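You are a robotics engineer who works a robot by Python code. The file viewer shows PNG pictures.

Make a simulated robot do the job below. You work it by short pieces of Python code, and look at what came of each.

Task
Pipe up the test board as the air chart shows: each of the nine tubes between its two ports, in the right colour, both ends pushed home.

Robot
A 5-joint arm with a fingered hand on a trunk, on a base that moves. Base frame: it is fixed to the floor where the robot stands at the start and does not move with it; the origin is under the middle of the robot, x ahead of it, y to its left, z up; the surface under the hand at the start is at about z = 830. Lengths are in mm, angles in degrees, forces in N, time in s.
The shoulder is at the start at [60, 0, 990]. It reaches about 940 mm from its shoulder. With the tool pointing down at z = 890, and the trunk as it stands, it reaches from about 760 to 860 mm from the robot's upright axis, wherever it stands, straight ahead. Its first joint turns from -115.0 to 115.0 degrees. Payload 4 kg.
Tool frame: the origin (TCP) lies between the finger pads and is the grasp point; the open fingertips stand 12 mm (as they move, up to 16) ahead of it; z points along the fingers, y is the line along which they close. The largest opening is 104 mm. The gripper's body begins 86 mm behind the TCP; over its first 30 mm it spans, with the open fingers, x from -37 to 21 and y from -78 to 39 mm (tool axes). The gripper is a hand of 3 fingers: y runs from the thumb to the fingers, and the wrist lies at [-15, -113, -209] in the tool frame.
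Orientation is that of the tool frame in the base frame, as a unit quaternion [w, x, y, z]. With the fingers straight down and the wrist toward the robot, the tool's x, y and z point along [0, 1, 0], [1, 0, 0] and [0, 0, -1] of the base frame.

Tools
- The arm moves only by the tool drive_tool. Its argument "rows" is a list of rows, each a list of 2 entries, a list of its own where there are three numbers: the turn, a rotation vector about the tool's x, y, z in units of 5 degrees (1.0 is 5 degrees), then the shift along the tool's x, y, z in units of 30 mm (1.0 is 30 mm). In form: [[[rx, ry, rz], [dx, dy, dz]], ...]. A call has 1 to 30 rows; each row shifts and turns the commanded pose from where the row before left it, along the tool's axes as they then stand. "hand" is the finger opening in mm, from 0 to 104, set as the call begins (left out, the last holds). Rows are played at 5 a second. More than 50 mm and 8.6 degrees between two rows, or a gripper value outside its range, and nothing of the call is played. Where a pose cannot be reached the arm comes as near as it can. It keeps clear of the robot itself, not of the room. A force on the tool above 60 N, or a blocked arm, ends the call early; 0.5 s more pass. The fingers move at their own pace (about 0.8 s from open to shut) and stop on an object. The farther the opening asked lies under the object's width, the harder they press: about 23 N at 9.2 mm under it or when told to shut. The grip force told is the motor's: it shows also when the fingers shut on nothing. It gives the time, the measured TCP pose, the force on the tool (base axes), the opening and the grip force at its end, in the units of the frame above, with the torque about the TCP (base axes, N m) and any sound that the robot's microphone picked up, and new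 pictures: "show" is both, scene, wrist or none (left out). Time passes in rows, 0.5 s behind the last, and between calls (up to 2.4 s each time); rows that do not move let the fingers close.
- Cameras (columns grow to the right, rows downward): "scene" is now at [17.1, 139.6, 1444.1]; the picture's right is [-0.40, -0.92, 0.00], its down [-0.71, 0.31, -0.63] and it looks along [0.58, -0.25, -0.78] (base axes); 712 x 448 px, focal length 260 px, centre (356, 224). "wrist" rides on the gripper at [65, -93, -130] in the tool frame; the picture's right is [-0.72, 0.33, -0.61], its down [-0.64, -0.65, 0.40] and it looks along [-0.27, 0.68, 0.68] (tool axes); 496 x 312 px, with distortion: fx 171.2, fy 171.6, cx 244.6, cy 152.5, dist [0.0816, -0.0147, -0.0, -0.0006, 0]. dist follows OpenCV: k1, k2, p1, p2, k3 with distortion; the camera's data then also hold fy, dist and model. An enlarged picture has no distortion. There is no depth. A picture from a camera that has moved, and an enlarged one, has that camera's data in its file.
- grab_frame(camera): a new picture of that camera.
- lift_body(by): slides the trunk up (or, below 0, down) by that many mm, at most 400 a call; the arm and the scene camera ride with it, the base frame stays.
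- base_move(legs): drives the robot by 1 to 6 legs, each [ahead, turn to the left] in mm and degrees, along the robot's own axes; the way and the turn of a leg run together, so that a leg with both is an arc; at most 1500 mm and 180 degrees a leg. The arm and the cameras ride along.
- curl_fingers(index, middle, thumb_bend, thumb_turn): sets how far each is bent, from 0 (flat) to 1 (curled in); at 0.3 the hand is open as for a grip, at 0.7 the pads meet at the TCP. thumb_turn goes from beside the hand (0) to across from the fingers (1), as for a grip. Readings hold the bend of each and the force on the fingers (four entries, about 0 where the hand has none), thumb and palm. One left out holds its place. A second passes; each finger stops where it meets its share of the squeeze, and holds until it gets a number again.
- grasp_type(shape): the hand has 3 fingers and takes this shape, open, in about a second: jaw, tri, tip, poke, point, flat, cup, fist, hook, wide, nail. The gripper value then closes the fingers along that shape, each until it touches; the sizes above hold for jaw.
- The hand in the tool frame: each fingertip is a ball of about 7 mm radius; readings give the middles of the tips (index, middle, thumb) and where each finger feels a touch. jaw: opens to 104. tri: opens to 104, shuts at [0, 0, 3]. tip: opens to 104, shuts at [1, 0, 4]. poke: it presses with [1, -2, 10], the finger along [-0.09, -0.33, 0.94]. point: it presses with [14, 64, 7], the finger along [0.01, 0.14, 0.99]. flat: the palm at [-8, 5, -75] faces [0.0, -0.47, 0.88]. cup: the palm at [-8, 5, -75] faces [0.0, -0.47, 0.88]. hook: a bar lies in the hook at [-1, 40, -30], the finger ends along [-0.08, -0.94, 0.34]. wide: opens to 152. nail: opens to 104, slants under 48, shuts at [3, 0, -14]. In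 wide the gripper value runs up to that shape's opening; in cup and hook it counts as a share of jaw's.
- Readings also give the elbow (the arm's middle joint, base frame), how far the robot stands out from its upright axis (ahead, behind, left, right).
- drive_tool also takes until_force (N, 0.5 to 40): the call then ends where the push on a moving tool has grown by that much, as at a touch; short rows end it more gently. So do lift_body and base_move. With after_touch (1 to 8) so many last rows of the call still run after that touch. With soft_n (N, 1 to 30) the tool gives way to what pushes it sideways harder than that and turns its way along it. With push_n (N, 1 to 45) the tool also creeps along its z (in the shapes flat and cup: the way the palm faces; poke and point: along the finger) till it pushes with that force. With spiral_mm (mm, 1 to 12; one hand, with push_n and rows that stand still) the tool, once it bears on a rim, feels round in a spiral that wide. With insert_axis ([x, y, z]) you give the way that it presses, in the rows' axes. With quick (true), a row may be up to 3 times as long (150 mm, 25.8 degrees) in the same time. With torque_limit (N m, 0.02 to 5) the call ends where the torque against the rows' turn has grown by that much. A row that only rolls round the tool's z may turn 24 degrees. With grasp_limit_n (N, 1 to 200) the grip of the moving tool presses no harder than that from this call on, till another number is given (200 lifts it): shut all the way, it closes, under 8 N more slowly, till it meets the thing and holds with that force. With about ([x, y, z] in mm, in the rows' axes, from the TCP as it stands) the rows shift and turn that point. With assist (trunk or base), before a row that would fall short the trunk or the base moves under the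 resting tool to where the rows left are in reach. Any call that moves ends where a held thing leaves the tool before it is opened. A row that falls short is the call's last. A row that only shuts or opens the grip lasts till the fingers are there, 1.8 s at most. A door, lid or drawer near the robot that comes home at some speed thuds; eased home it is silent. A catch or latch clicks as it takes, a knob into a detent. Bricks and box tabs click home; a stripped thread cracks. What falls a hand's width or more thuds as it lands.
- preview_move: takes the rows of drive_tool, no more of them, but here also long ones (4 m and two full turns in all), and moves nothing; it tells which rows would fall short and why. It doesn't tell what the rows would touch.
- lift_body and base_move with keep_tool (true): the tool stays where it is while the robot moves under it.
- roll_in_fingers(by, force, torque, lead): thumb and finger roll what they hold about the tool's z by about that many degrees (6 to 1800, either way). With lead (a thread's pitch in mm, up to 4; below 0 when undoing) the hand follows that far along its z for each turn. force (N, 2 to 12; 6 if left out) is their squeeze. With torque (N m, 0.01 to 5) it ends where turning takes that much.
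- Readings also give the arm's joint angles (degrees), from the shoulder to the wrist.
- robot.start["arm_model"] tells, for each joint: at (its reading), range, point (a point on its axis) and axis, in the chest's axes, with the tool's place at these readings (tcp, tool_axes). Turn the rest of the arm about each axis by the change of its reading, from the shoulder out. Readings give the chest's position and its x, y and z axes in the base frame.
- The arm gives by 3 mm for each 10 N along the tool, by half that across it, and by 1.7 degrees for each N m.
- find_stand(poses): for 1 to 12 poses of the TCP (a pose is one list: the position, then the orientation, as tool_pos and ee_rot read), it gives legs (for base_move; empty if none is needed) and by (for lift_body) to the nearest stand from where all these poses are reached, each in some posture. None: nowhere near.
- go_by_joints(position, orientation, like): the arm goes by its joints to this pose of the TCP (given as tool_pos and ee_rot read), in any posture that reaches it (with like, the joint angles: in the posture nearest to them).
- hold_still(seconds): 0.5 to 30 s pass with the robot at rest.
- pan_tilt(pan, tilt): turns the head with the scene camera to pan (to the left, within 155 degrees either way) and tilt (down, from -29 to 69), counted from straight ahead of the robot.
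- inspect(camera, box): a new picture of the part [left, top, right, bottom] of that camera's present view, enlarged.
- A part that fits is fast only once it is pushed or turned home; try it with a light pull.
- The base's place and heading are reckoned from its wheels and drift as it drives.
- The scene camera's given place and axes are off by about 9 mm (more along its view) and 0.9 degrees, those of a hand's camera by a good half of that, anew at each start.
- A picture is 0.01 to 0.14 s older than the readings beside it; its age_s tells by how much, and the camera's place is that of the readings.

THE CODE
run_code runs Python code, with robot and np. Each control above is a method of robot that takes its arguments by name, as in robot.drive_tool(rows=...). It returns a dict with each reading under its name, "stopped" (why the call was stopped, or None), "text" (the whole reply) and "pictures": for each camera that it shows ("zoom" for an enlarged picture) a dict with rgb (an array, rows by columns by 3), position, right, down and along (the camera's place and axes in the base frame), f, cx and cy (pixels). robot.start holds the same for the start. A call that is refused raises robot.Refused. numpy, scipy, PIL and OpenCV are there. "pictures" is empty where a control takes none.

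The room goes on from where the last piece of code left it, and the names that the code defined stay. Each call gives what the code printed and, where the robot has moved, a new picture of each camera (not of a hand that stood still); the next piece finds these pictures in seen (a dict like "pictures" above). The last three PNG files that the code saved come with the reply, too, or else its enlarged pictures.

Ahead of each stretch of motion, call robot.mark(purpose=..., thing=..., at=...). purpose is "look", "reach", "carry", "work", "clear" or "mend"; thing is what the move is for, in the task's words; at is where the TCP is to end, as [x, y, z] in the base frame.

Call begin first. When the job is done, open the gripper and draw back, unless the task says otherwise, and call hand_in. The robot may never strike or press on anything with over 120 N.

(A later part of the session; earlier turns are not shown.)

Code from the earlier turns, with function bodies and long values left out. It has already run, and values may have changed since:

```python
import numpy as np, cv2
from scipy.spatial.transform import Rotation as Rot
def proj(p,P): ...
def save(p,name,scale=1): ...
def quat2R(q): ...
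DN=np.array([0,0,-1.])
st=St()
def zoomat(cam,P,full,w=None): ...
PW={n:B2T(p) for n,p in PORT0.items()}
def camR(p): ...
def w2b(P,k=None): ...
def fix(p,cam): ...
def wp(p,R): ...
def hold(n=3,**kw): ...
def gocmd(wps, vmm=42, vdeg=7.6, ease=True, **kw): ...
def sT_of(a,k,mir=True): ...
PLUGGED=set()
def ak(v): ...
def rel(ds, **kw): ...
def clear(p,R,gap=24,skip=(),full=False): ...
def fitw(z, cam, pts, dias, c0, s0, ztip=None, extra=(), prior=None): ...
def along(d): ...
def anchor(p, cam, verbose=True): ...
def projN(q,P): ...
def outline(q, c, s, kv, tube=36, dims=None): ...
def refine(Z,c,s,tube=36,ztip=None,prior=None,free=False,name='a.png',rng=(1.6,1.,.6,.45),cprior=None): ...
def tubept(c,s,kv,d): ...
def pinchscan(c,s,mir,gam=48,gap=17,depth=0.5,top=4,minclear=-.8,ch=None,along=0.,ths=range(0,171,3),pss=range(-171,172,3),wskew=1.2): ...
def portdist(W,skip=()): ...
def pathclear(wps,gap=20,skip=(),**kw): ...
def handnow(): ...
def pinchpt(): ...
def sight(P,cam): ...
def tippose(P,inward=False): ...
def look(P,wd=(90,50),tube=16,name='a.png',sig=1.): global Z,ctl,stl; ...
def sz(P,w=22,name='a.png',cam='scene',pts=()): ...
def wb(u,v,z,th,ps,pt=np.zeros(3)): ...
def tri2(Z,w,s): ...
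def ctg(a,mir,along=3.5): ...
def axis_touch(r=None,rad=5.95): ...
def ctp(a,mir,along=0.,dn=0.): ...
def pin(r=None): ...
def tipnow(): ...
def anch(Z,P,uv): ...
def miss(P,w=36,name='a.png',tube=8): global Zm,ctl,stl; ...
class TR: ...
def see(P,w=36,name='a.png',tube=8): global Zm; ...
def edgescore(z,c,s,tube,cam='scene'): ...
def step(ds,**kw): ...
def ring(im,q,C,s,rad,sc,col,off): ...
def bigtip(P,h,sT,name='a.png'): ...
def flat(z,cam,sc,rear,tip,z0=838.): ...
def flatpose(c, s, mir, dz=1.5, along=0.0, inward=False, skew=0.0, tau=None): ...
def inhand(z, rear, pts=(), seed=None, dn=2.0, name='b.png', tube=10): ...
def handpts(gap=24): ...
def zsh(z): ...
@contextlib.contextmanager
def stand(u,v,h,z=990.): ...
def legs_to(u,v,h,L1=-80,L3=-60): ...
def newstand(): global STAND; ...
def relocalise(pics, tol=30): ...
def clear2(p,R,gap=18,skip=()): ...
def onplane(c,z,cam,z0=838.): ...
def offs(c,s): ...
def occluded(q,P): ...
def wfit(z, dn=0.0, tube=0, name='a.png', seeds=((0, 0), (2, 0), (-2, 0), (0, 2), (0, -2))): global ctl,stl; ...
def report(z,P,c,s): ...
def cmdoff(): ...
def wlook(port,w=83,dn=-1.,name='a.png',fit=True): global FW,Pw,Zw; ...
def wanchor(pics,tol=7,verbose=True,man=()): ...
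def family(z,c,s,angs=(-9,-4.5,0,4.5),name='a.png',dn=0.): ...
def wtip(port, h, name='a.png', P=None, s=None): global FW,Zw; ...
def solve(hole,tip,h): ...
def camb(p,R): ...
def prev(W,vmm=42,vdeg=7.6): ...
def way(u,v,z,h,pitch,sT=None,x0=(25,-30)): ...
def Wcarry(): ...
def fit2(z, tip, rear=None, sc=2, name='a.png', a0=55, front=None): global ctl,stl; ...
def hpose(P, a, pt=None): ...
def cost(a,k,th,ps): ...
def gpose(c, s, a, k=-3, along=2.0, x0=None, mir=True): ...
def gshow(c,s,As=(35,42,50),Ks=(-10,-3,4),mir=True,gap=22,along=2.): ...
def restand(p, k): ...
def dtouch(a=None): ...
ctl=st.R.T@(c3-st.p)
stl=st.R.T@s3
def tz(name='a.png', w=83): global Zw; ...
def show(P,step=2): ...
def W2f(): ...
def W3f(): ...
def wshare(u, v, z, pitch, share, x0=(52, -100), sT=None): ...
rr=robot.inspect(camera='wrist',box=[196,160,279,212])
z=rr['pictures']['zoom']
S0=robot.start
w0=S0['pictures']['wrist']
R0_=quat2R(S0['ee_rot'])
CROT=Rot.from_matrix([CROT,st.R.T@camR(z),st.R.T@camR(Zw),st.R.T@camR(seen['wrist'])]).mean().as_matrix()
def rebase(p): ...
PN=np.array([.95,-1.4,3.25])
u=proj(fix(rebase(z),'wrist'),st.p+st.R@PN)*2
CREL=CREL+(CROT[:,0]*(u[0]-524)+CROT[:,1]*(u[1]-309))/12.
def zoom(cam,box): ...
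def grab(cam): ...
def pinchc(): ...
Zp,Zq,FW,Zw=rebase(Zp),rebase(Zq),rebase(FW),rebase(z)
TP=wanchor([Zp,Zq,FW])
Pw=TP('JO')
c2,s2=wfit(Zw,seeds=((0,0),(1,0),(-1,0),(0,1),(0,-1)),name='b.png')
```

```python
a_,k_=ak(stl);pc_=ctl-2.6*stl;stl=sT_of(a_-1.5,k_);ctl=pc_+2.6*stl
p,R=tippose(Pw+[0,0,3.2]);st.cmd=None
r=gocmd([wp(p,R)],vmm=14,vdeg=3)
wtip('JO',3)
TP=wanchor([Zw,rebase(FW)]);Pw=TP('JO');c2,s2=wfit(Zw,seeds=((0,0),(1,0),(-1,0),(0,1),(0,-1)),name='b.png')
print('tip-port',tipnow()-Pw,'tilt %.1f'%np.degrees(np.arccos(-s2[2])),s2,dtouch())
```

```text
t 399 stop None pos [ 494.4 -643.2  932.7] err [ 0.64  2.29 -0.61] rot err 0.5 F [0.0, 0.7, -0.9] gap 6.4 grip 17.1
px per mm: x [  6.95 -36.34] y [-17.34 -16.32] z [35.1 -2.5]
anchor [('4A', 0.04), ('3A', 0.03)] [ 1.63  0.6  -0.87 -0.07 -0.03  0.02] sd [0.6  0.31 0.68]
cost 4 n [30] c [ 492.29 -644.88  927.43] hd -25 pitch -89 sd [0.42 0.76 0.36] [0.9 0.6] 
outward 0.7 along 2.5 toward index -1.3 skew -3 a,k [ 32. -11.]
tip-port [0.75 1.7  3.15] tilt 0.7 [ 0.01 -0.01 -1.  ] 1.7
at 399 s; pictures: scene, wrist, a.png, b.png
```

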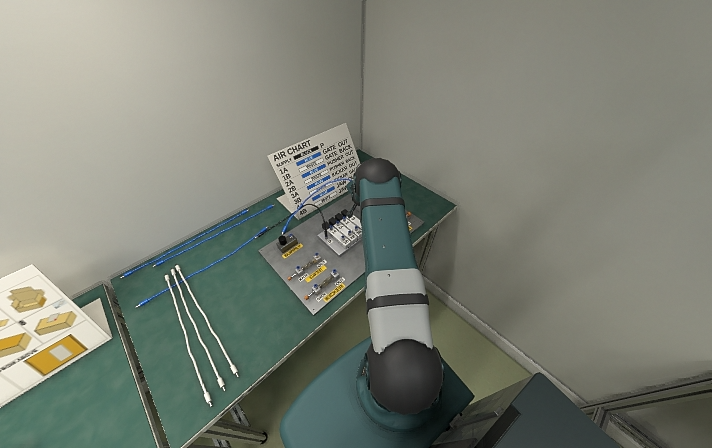

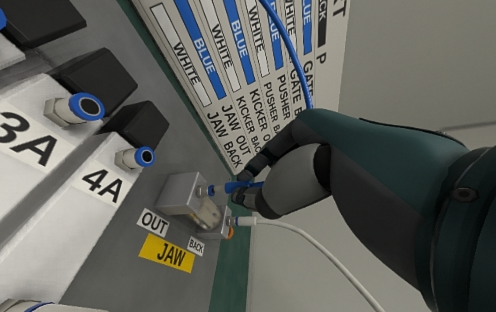

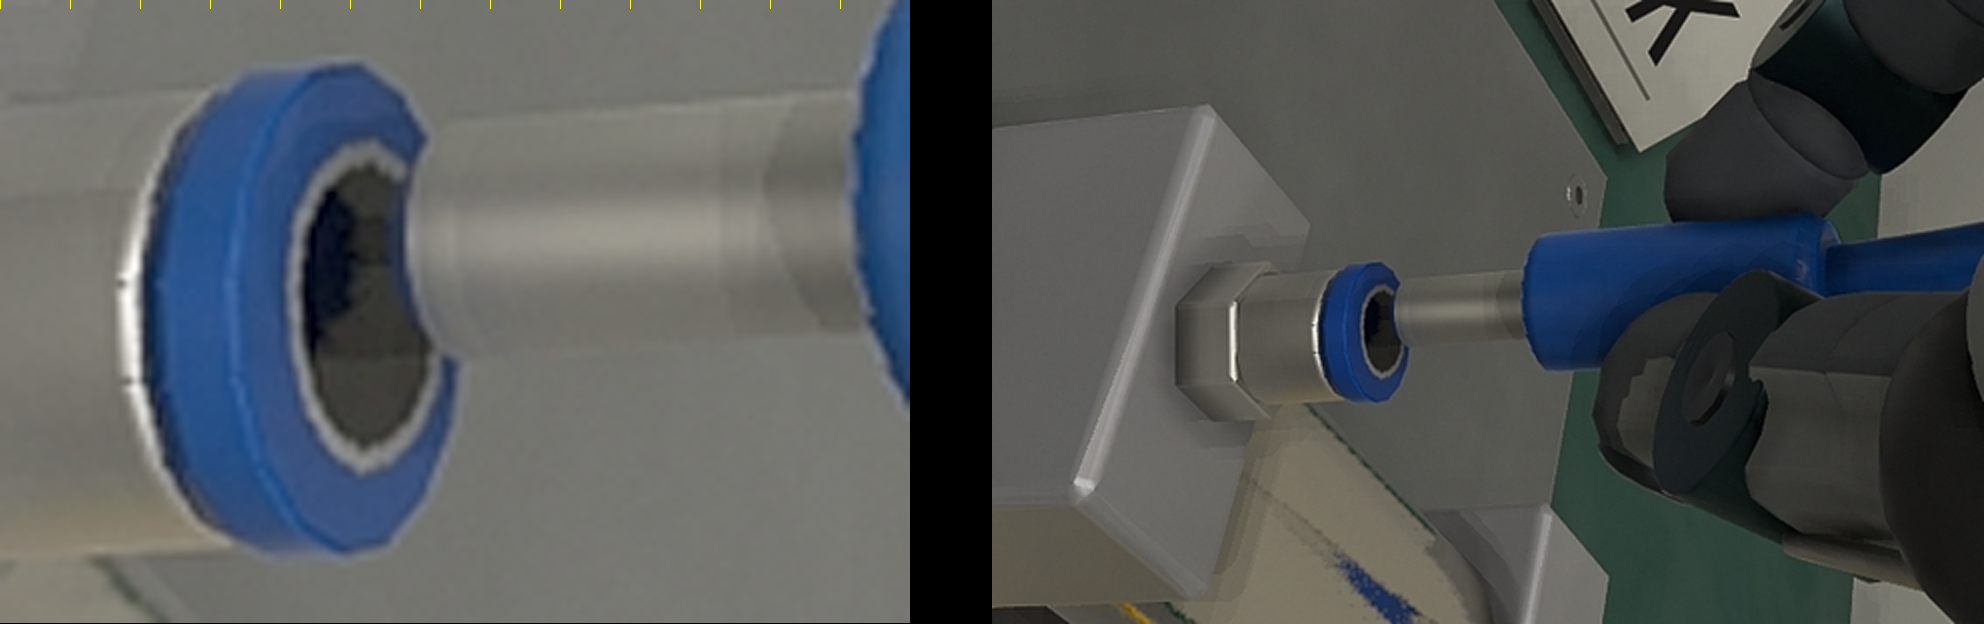

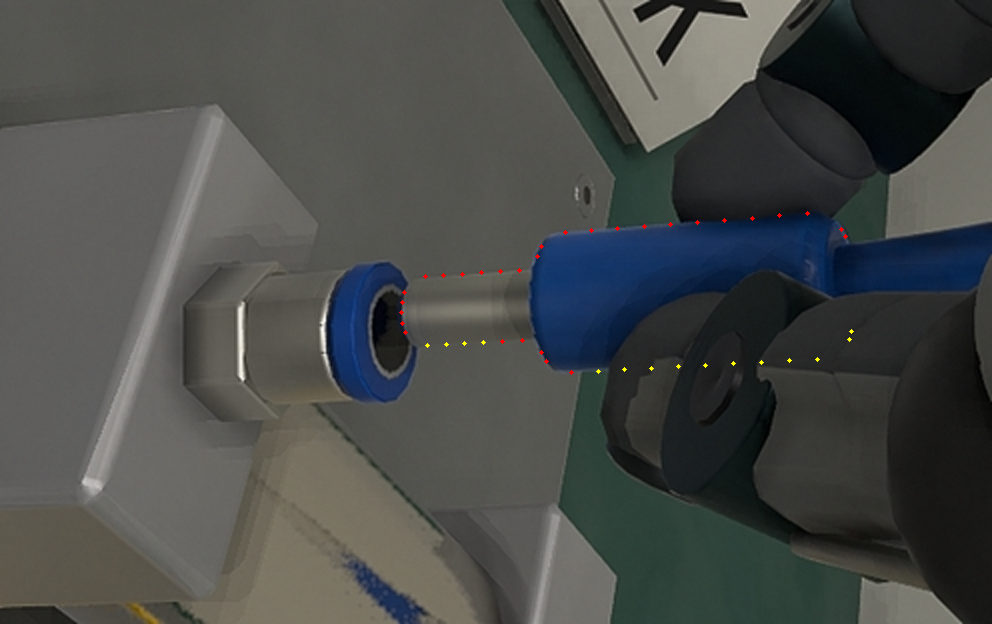

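```python
r=rel([[-.9,-1.2,-.5],[0,0,-1.2],[0,0,-1.8],[0,0,-1.8]]);print(dtouch())
wtip('JO',0)
```

```text
t 402 None pos [ 493.4 -645.4  929.4] F [-1.4, 1.0, 2.1] None fing [16.2, 0.0, 0.0, 0.1, 17.0, 0.0] []
2.0
px per mm: x [  6.8  -36.44] y [-17.23 -16.89] z [35.62 -2.68]
at 403 s; pictures: scene, wrist, a.png
```

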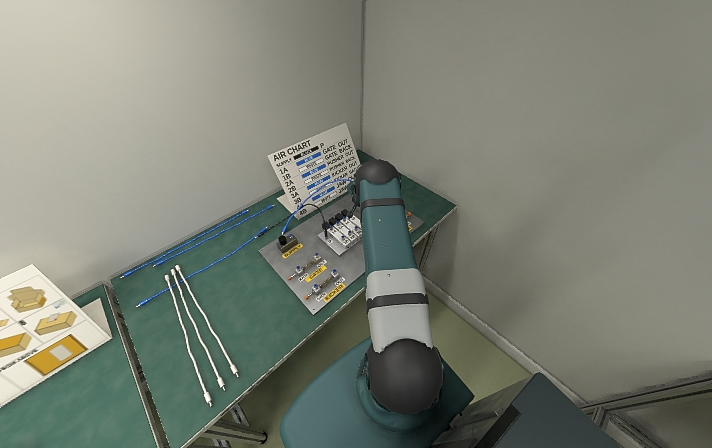

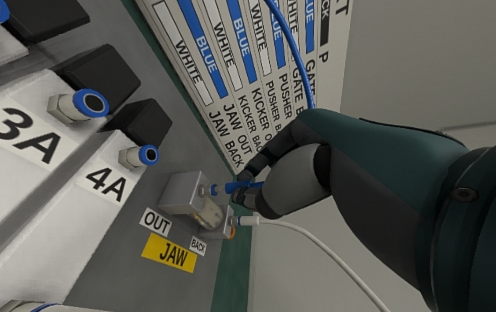

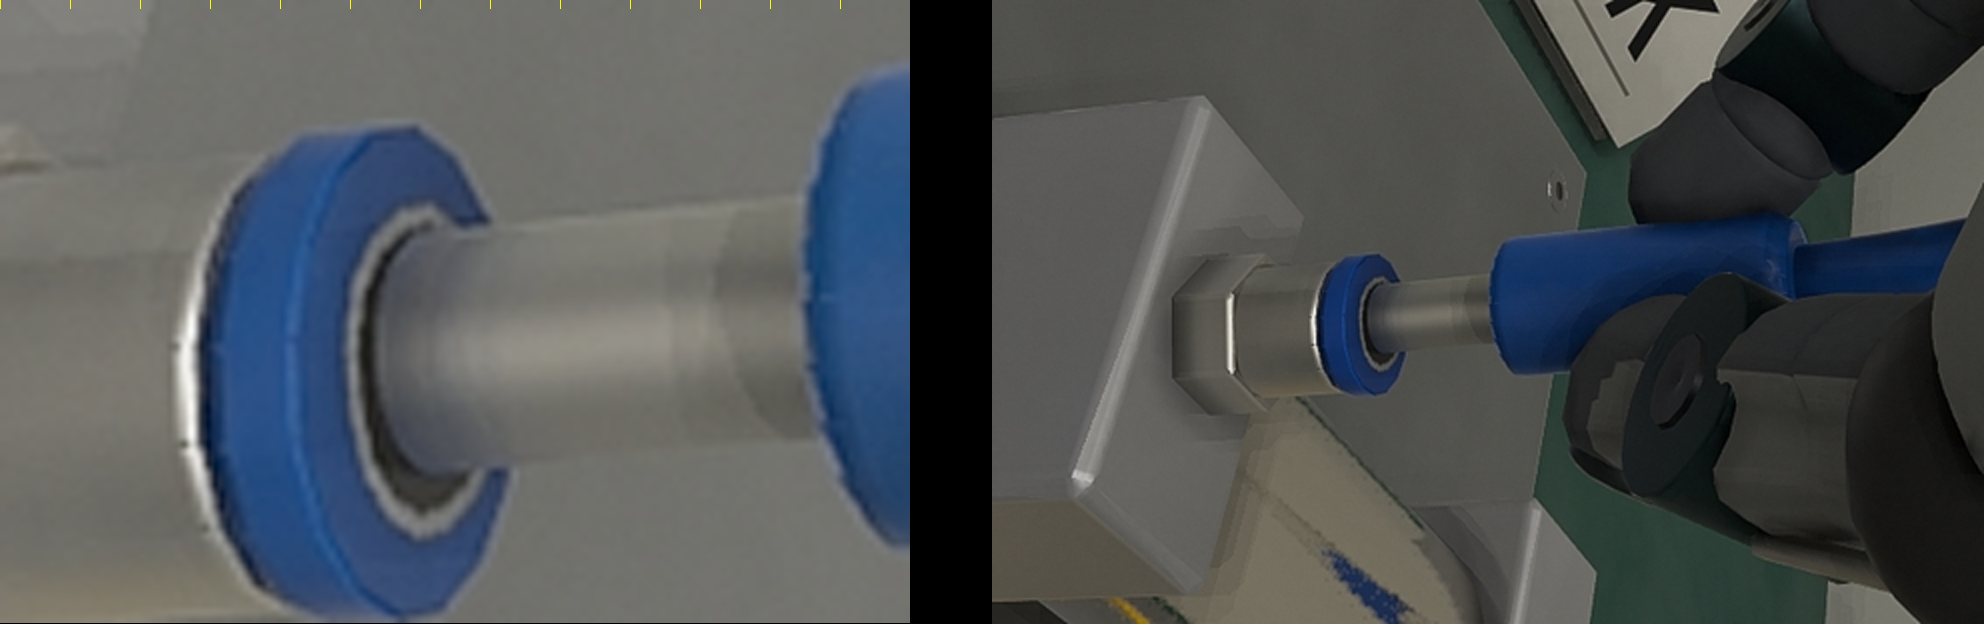

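```python
r=rel([[-.8,.5,0],[-.2,.2,-1.2],[0,0,-1.5]]);print(dtouch())
wtip('JO',0)
```

```text
t 404 None pos [ 491.8 -643.9  925.9] F [0.4, -0.5, 3.8] None fing [16.4, 0.0, 0.0, 0.0, 16.5, 0.0] []
3.4
px per mm: x [  6.25 -36.09] y [-16.47 -16.96] z [35.66 -2.73]
at 403 s; pictures: scene, wrist, a.png
```

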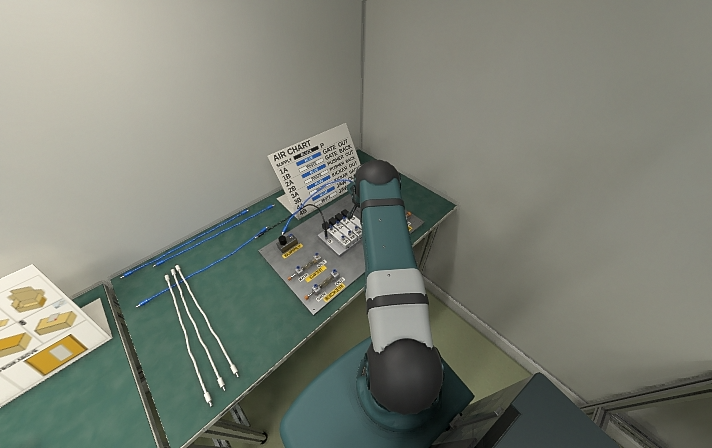

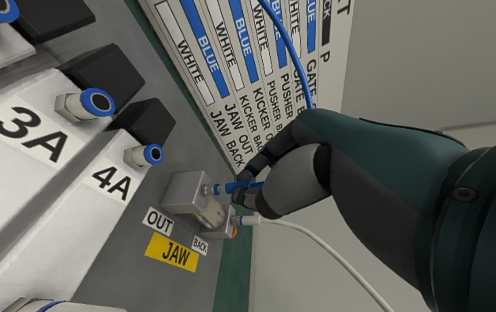

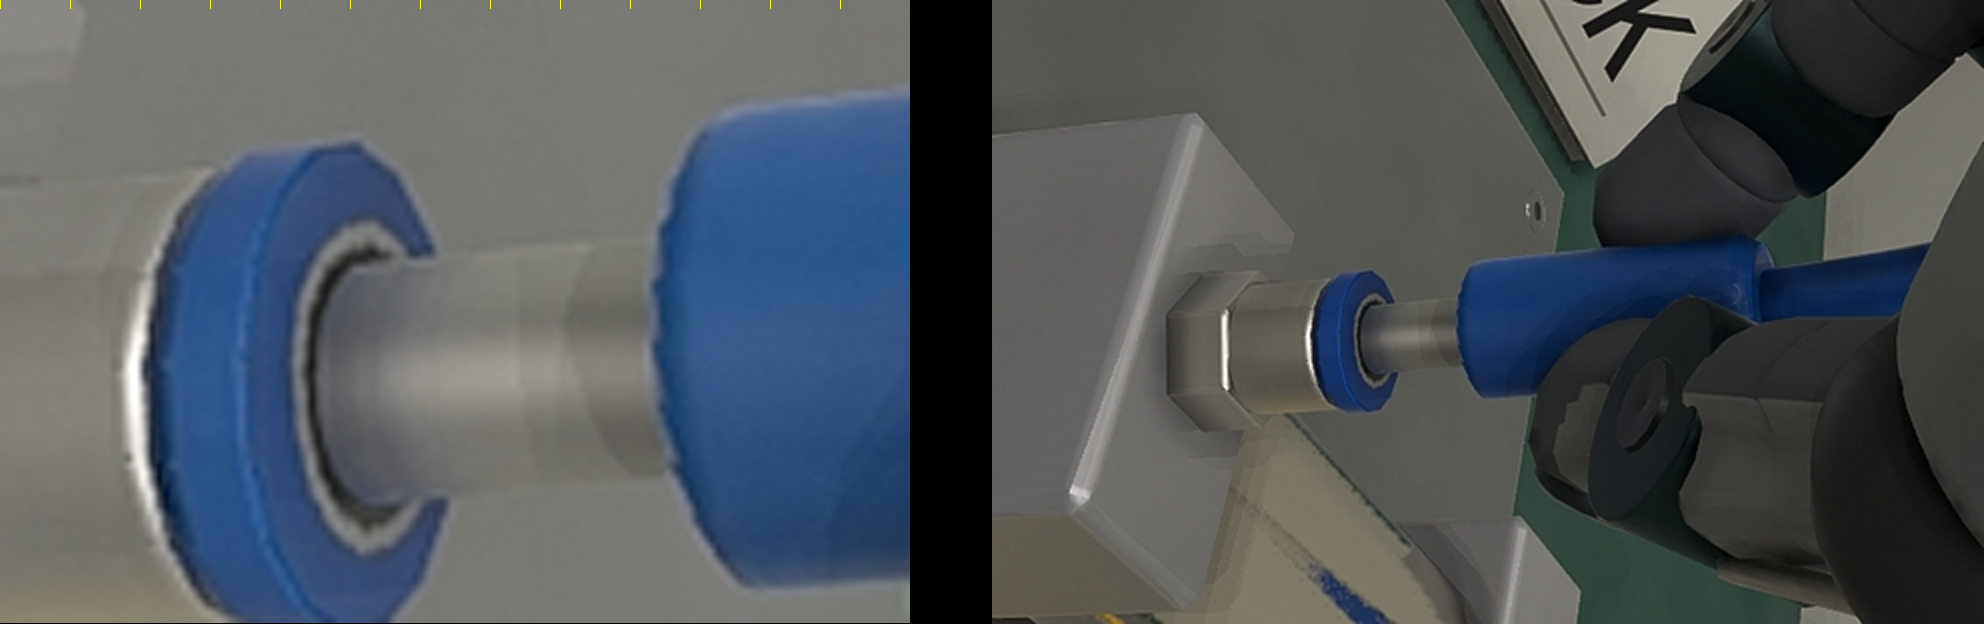

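```python
robot.mark(purpose='work',thing='blue tube, push plug home in JAW OUT',at=(st.p+[0,0,-12]).round(1).tolist())
def push(n=10,step=2.,**kw):
    r=rel([[0,0,-step]]*n,**kw);return any('snap' in l for l in r['text'].split('\n') if 'heard' in l)
ok=push(9,hand=0,grasp_limit_n=22);print(dtouch())
if not ok and st.r['wrist_force'][2]<21 and st.r['finger forces'][0]>10: ok=push(3,1.7)
wtip('JO',0)
```

```text
t 406 None pos [ 493.  -643.5  918.8] F [-0.7, 3.7, 19.0] None fing [21.1, 0.1, 0.0, 0.0, 22.7, 0.0] []
3.3
t 406 None pos [ 493.7 -643.4  915.2] F [-1.0, 4.4, 20.8] None fing [21.5, 0.0, 0.0, 0.0, 23.0, 0.1] []
px per mm: x [  4.69 -36.97] y [-14.81 -17.03] z [37.17 -2.93]
at 406 s; pictures: scene, wrist, a.png
```

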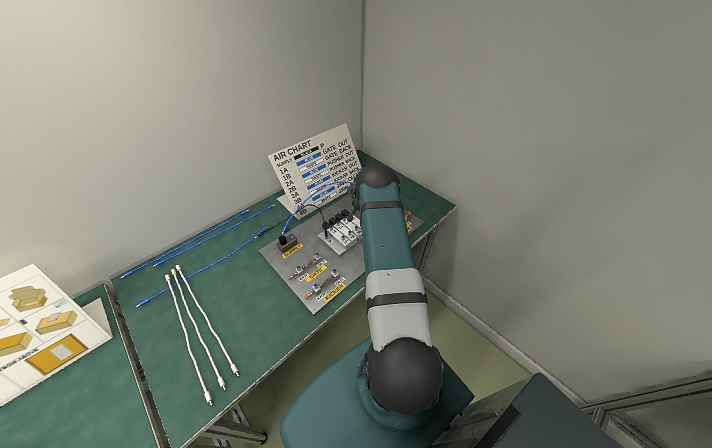

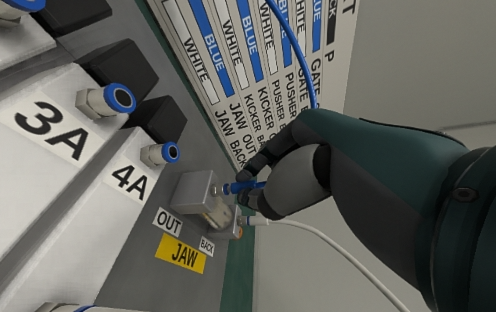

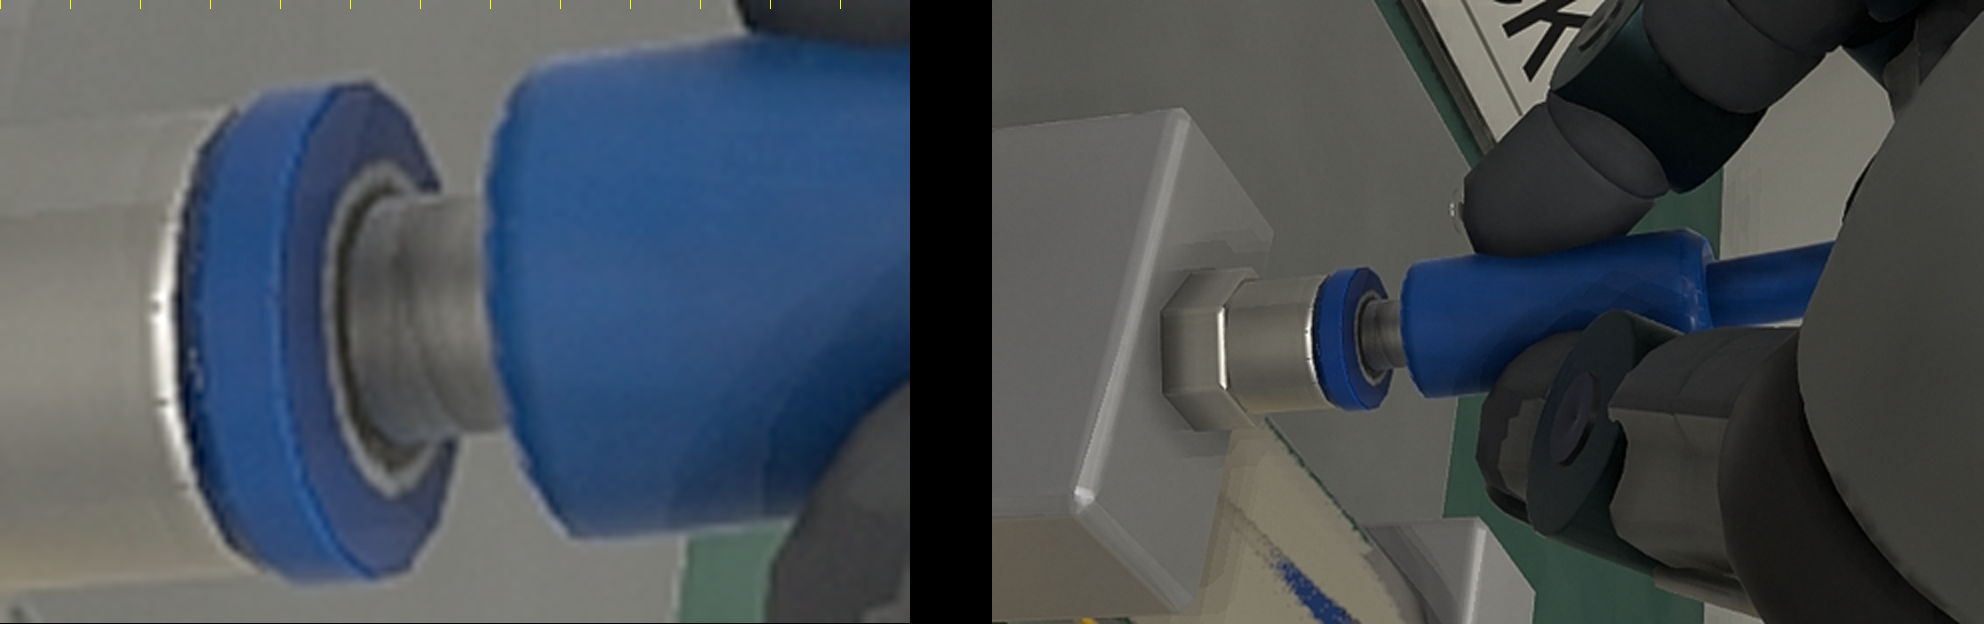

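```python
r=rel([[-.2,.6,0],[0,.5,0],[0,0,-1.2],[0,0,-1.2]],hand=0,grasp_limit_n=200);print(dtouch(),r['grip_force'])
wtip('JO',0)
```

```text
t 407 None pos [ 492.4 -643.   913.6] F [-1.6, 4.6, 22.3] None fing [23.2, 0.0, 0.1, 0.1, 24.2, 0.0] []
8.4 22.7
px per mm: x [  4.32 -36.68] y [-14.39 -17.21] z [37.2  -3.09]
at 407 s; pictures: scene, wrist, a.png
```

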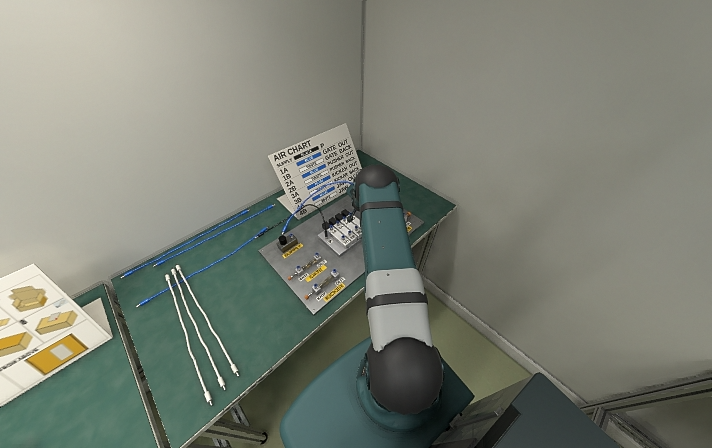

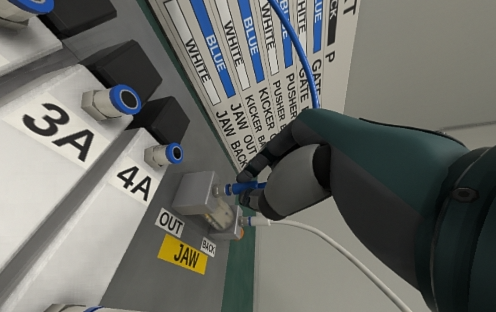

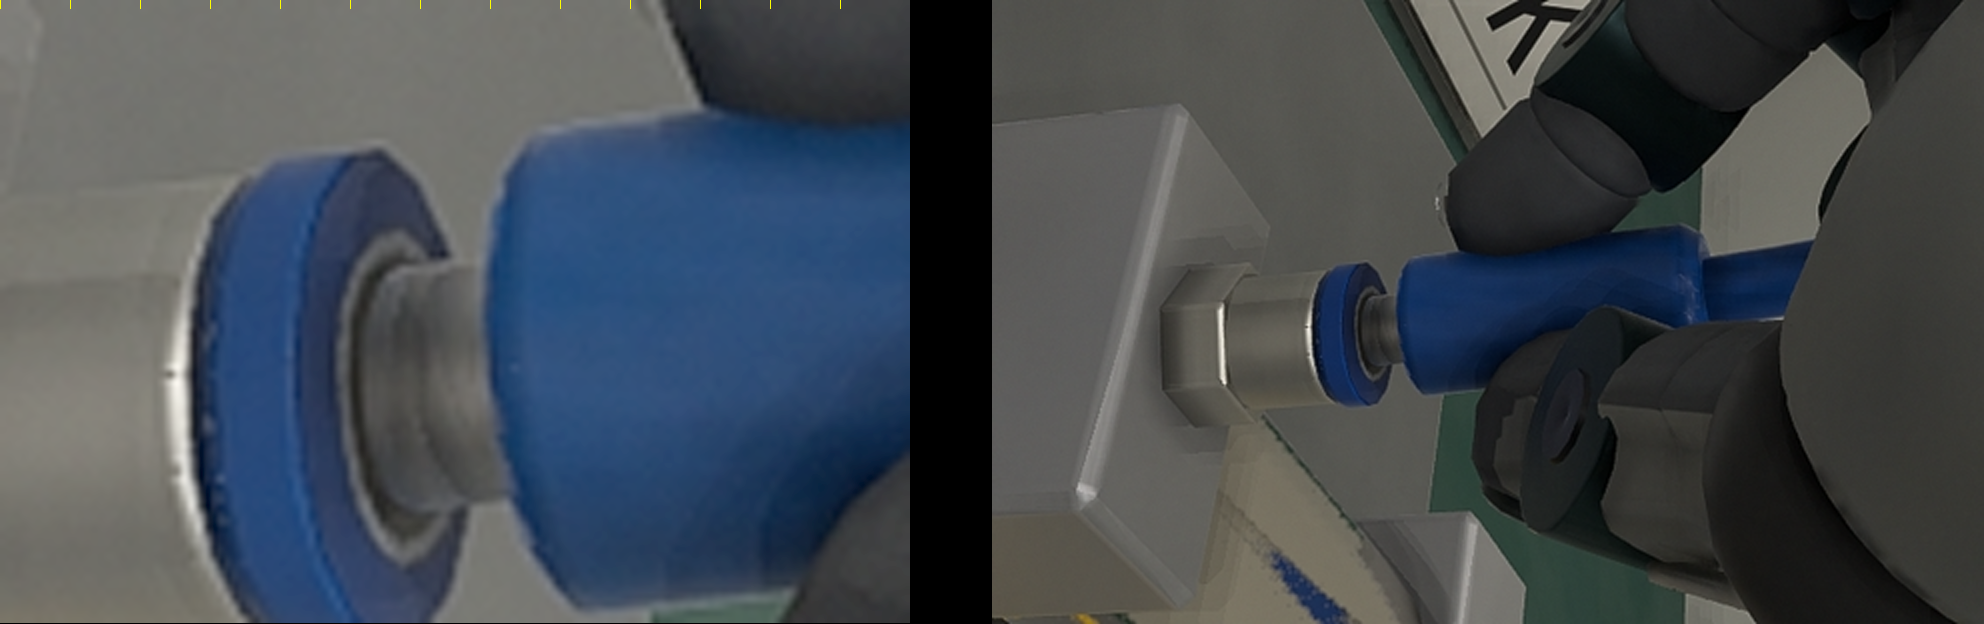

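```python
robot.mark(purpose='mend',thing='blue tube, pads slid on the sleeve at JAW OUT',at=(st.p+[0,0,10]).round(1).tolist())
r=rel([[0,0,4],[0,0,4],[0,0,3],[0,0,1.5]])
r=rel([[0,0,0],[0,0,2],[0,0,2],[0,0,2]],hand=17,grasp_limit_n=22)
wtip('JO',0);tz('b.png')
stl=st.R.T@DN;c3,s3,kv=refine({'wrist':Zw},Pw+[0,0,17.7],DN,tube=6,rng=(2,1.3,.8,.45),name='c.png');print(c3-Pw,s3);offs(c3,s3);print(Pw-(st.p+st.R@PN))
```

```text
t 408 None pos [ 493.5 -641.5  915.5] F [1.1, 3.0, 5.7] None fing [24.1, 0.0, 0.0, 0.0, 23.7, 0.0] []
t 411 None pos [ 493.  -643.2  917.3] F [-0.8, 0.2, -0.7] None fing [0.1, 0.0, 0.0, 0.0, 0.1, 0.0] []
px per mm: x [  5.14 -36.7 ] y [-15.35 -16.96] z [36.65 -2.83]
cost 8 n [39] c [ 492.03 -647.43  914.98] hd 131 pitch -84 sd [0.65 1.26 0.59] [5.5 4. ] 
[ 0.19 -0.71 17.39] [-0.07  0.08 -0.99]
outward 2.7 along -1.1 toward index 0.0 skew -14 a,k [ 36. -17.]
[ -0.25  -2.78 -16.24]
at 411 s; pictures: scene, wrist, a.png, b.png, c.png
```

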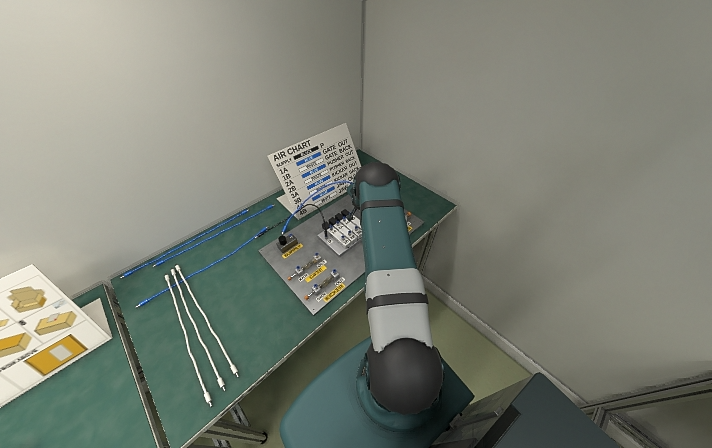

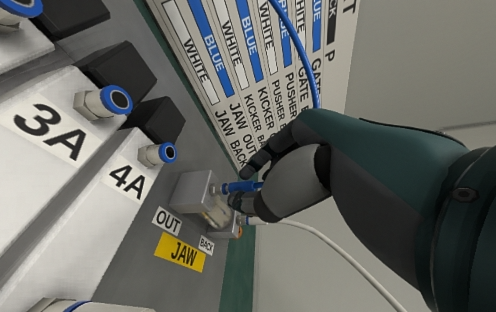

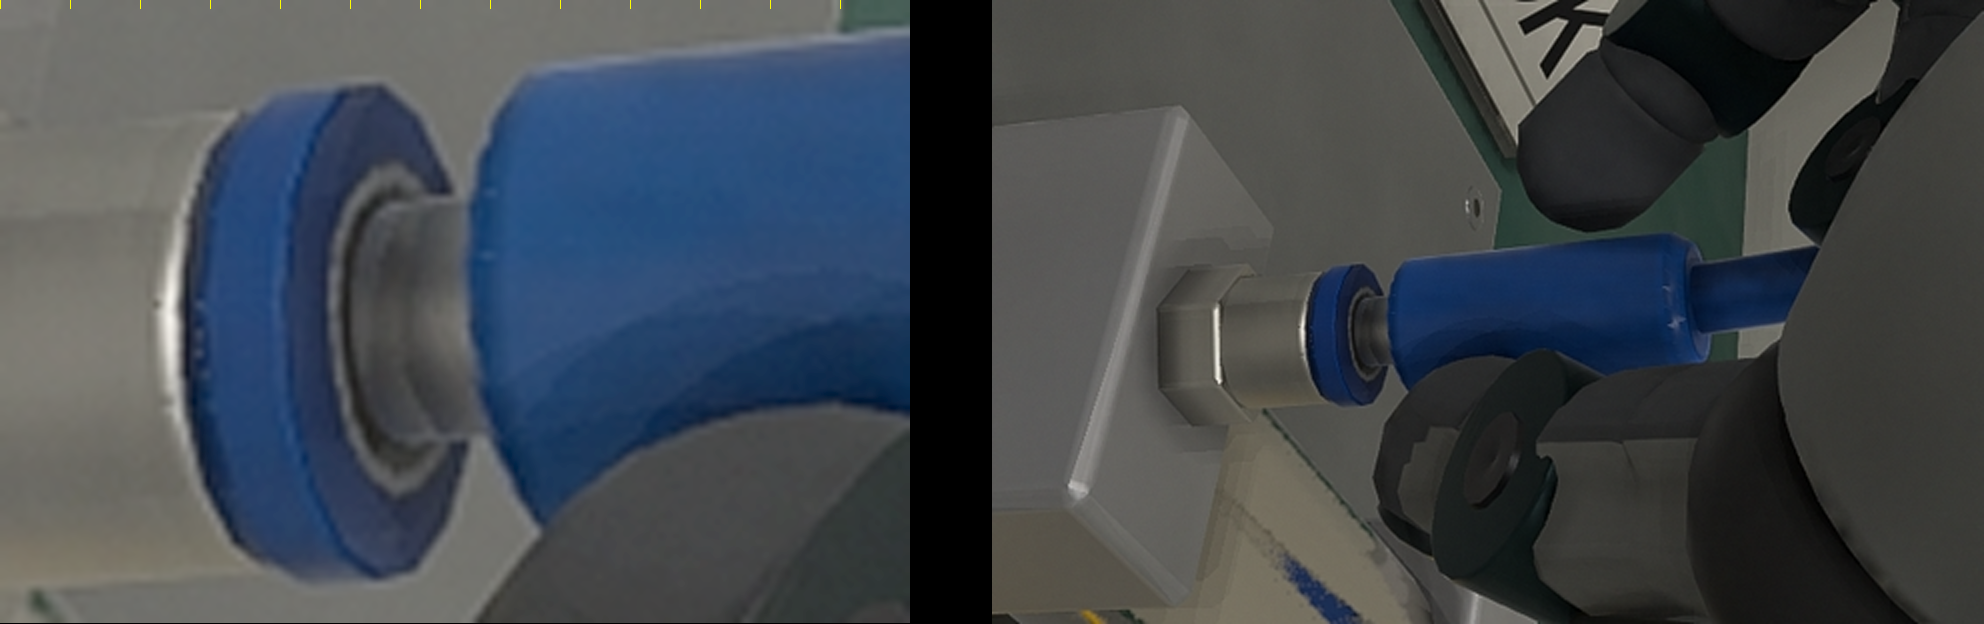

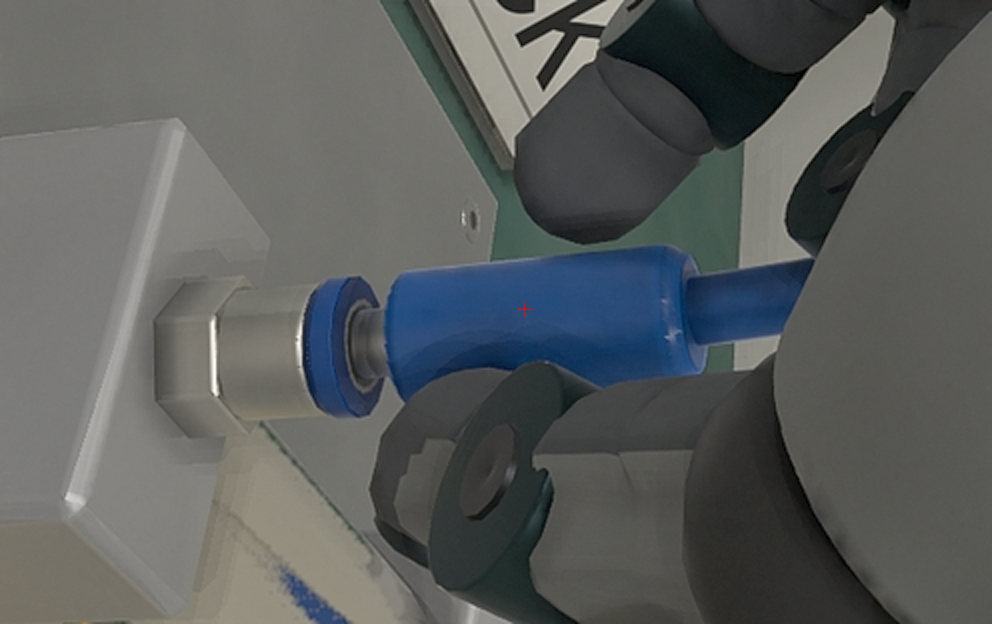

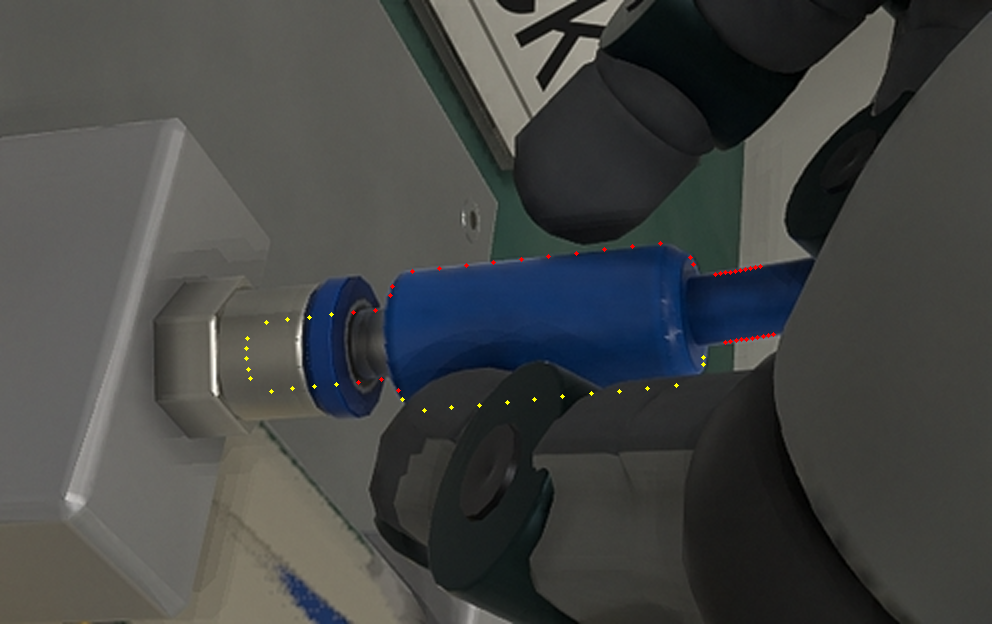

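```python
r=rel([[-.2,-1.5,3],[0,-1.3,3]])
r=hold(1,hand=0,grasp_limit_n=200);print(dtouch(),r['wrist_force']);tz('b.png')
robot.mark(purpose='work',thing='blue tube, push plug home in JAW OUT',at=(st.p+[0,0,-6]).round(1).tolist())
if abs(r['wrist_force'][1])<3.5:
    ok=push(7)
    if not ok and st.r['wrist_force'][2]<22: ok=push(2,1.7)
wtip('JO',0)
```

```text
t 412 None pos [ 492.8 -647.   922.7] F [0.0, -0.7, -1.4] None fing [0.1, 0.0, 0.1, 0.1, 0.0, 0.1] []
t 413 None gap 6.6 grip 22.9 [19.7, 0.1, 0.0, 0.0, 20.6, 0.0] [[1.6, 9.2, 3.7], [-9.3, -4.3, -50.4], [-0.4, -12.0, 3.5]] [[0.7, 4.5, 2.5], None, [0.2, -6.9, 2.6]] [-0.06, 0.69, -0.78]
0.1 [-0.3, 1.2, 0.5]
t 415 None pos [ 491.7 -645.3  921. ] F [-3.1, 4.9, 16.2] None fing [22.3, 0.0, 0.1, 0.1, 25.6, 0.1] []
t 415 None pos [ 491.3 -645.9  919.7] F [-2.7, 4.0, 19.0] None fing [22.7, 0.1, 0.0, 0.0, 26.3, 0.1] []
px per mm: x [  5.3  -36.52] y [-15.7  -17.34] z [36.69 -3.1 ]
at 415 s; pictures: scene, wrist, b.png, a.png
```

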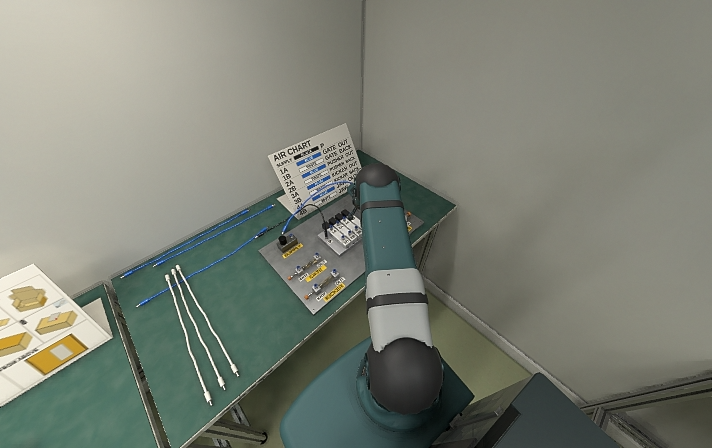

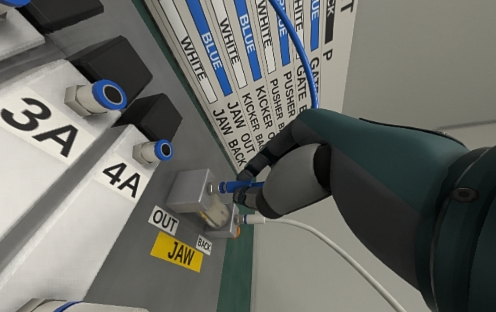

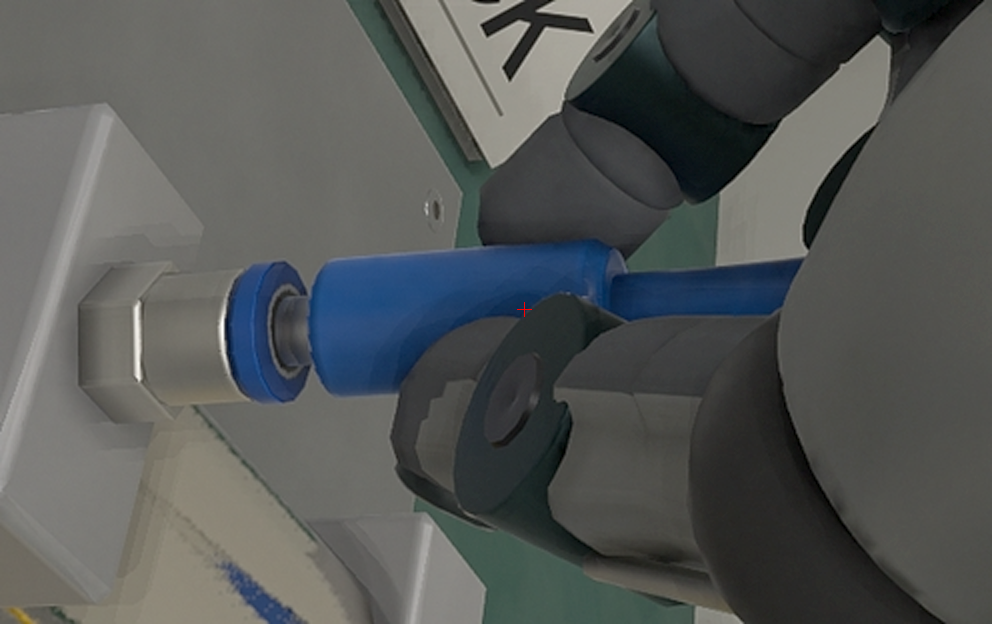

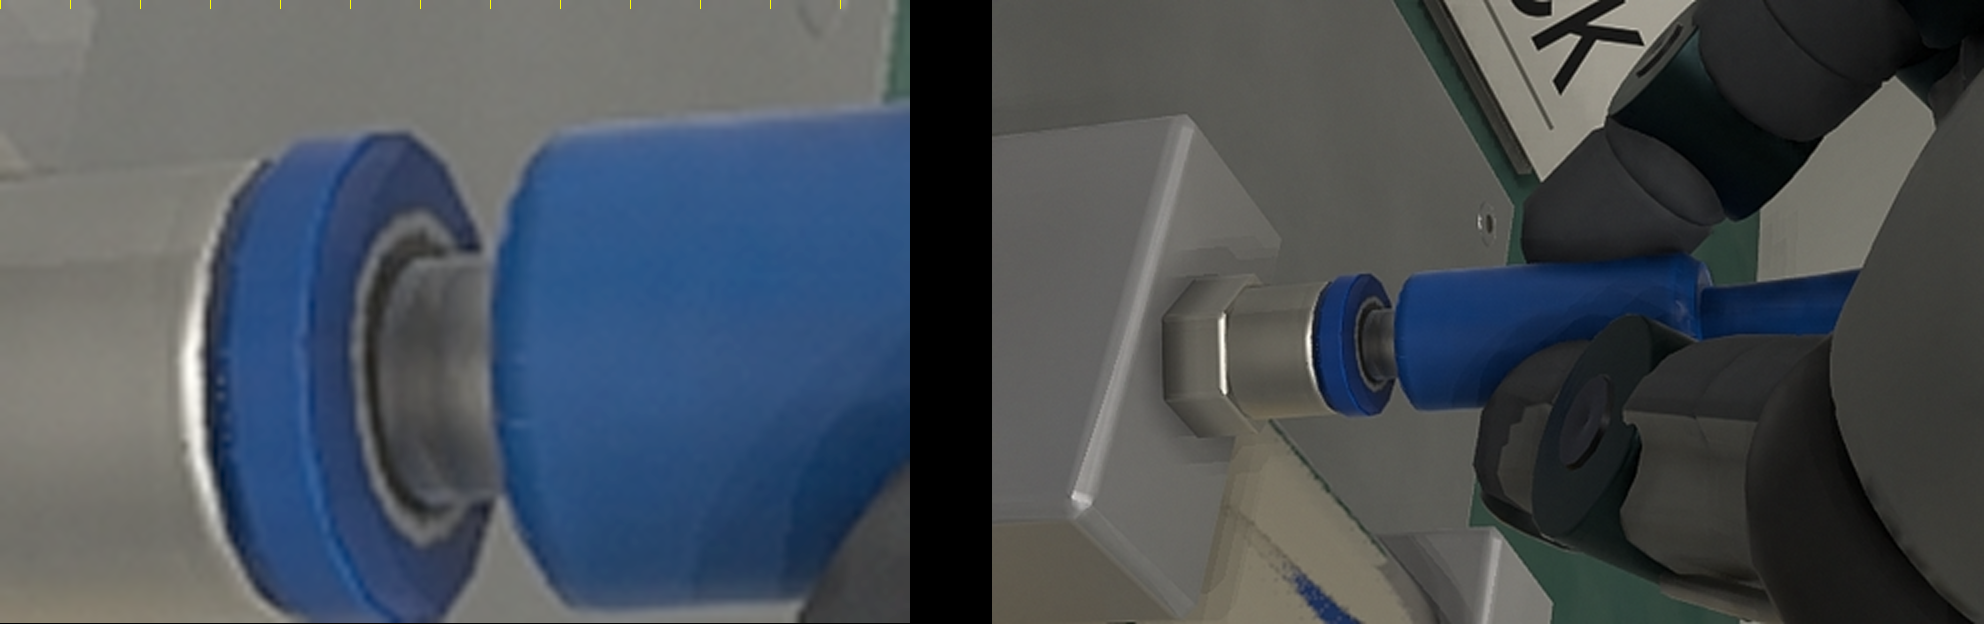

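```python
r=rel([[-.7,1.0,0],[-.7,1.0,0],[0,0,0],[0,0,0]])
F=np.array(r['mean force']);print(F)
if 'heard' not in r['text']: r=rel([[F[0]*.25,F[1]*.25,-1.2],[0,0,-1.3],[0,0,-1.3]])
wtip('JO',0)
```

```text
t 416 None pos [ 492.8 -645.1  915.4] F [0.4, 2.6, 11.3] [1.0, 2.51, 12.32] fing [23.5, 0.0, 0.0, 0.0, 23.2, 0.0] ['heard: snap']
[ 1.    2.51 12.32]
px per mm: x [  4.88 -36.97] y [-15.19 -17.28] z [37.2  -3.01]
at 416 s; pictures: scene, wrist, a.png
```

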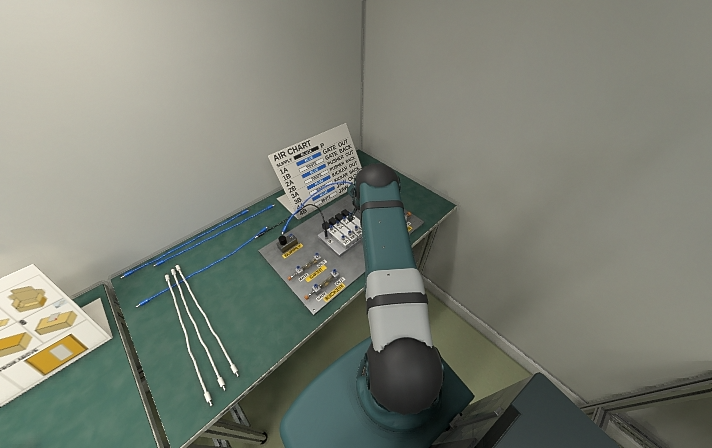

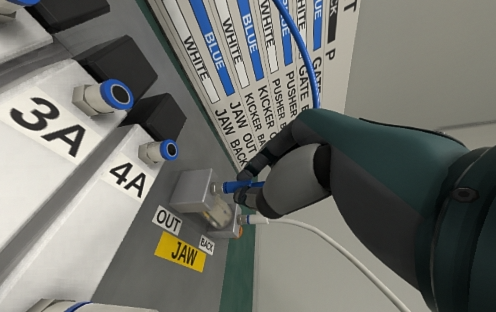

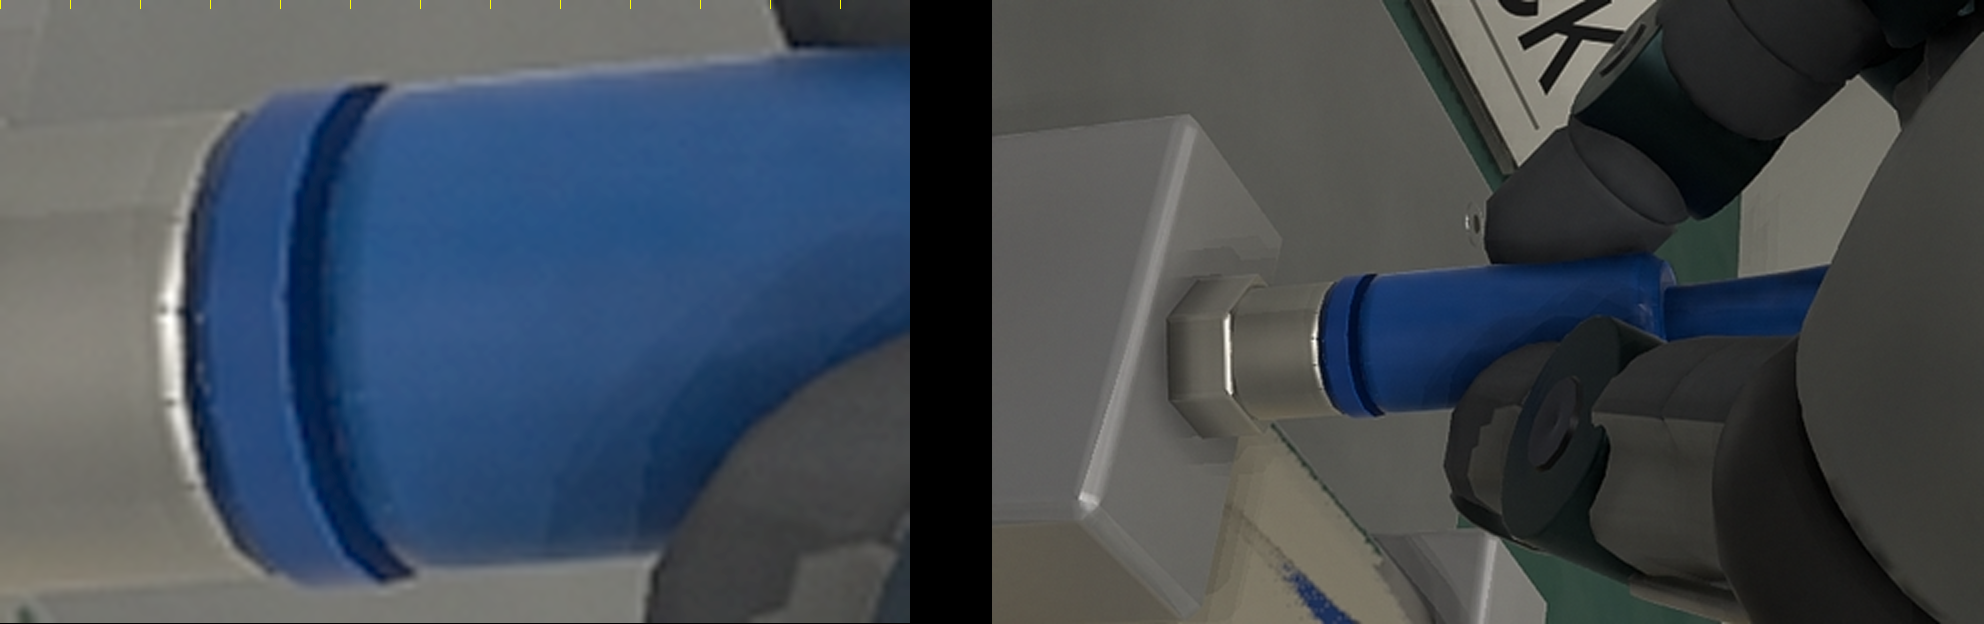

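```python
robot.mark(purpose='work',thing='blue tube, light pull at JAW OUT',at=(st.p+[0,0,4]).round(1).tolist())
r=rel([[.4,-.5,4],[.4,-.5,4],[.3,-.4,4],[0,0,3]])
PLUGGED.add('JO');wtip('JO',0,name='b.png')
Zs=zoom('scene',[262,165,382,262]);save(Zs,'a.png',2)
```

```text
t 417 None pos [ 491.1 -646.2  919.3] F [1.1, 1.6, -2.6] None fing [22.7, 0.0, 0.0, 0.0, 21.1, 0.0] []
px per mm: x [  5.7  -36.44] y [-16.05 -17.43] z [36.44 -2.89]
at 417 s; pictures: scene, wrist, b.png, a.png
```

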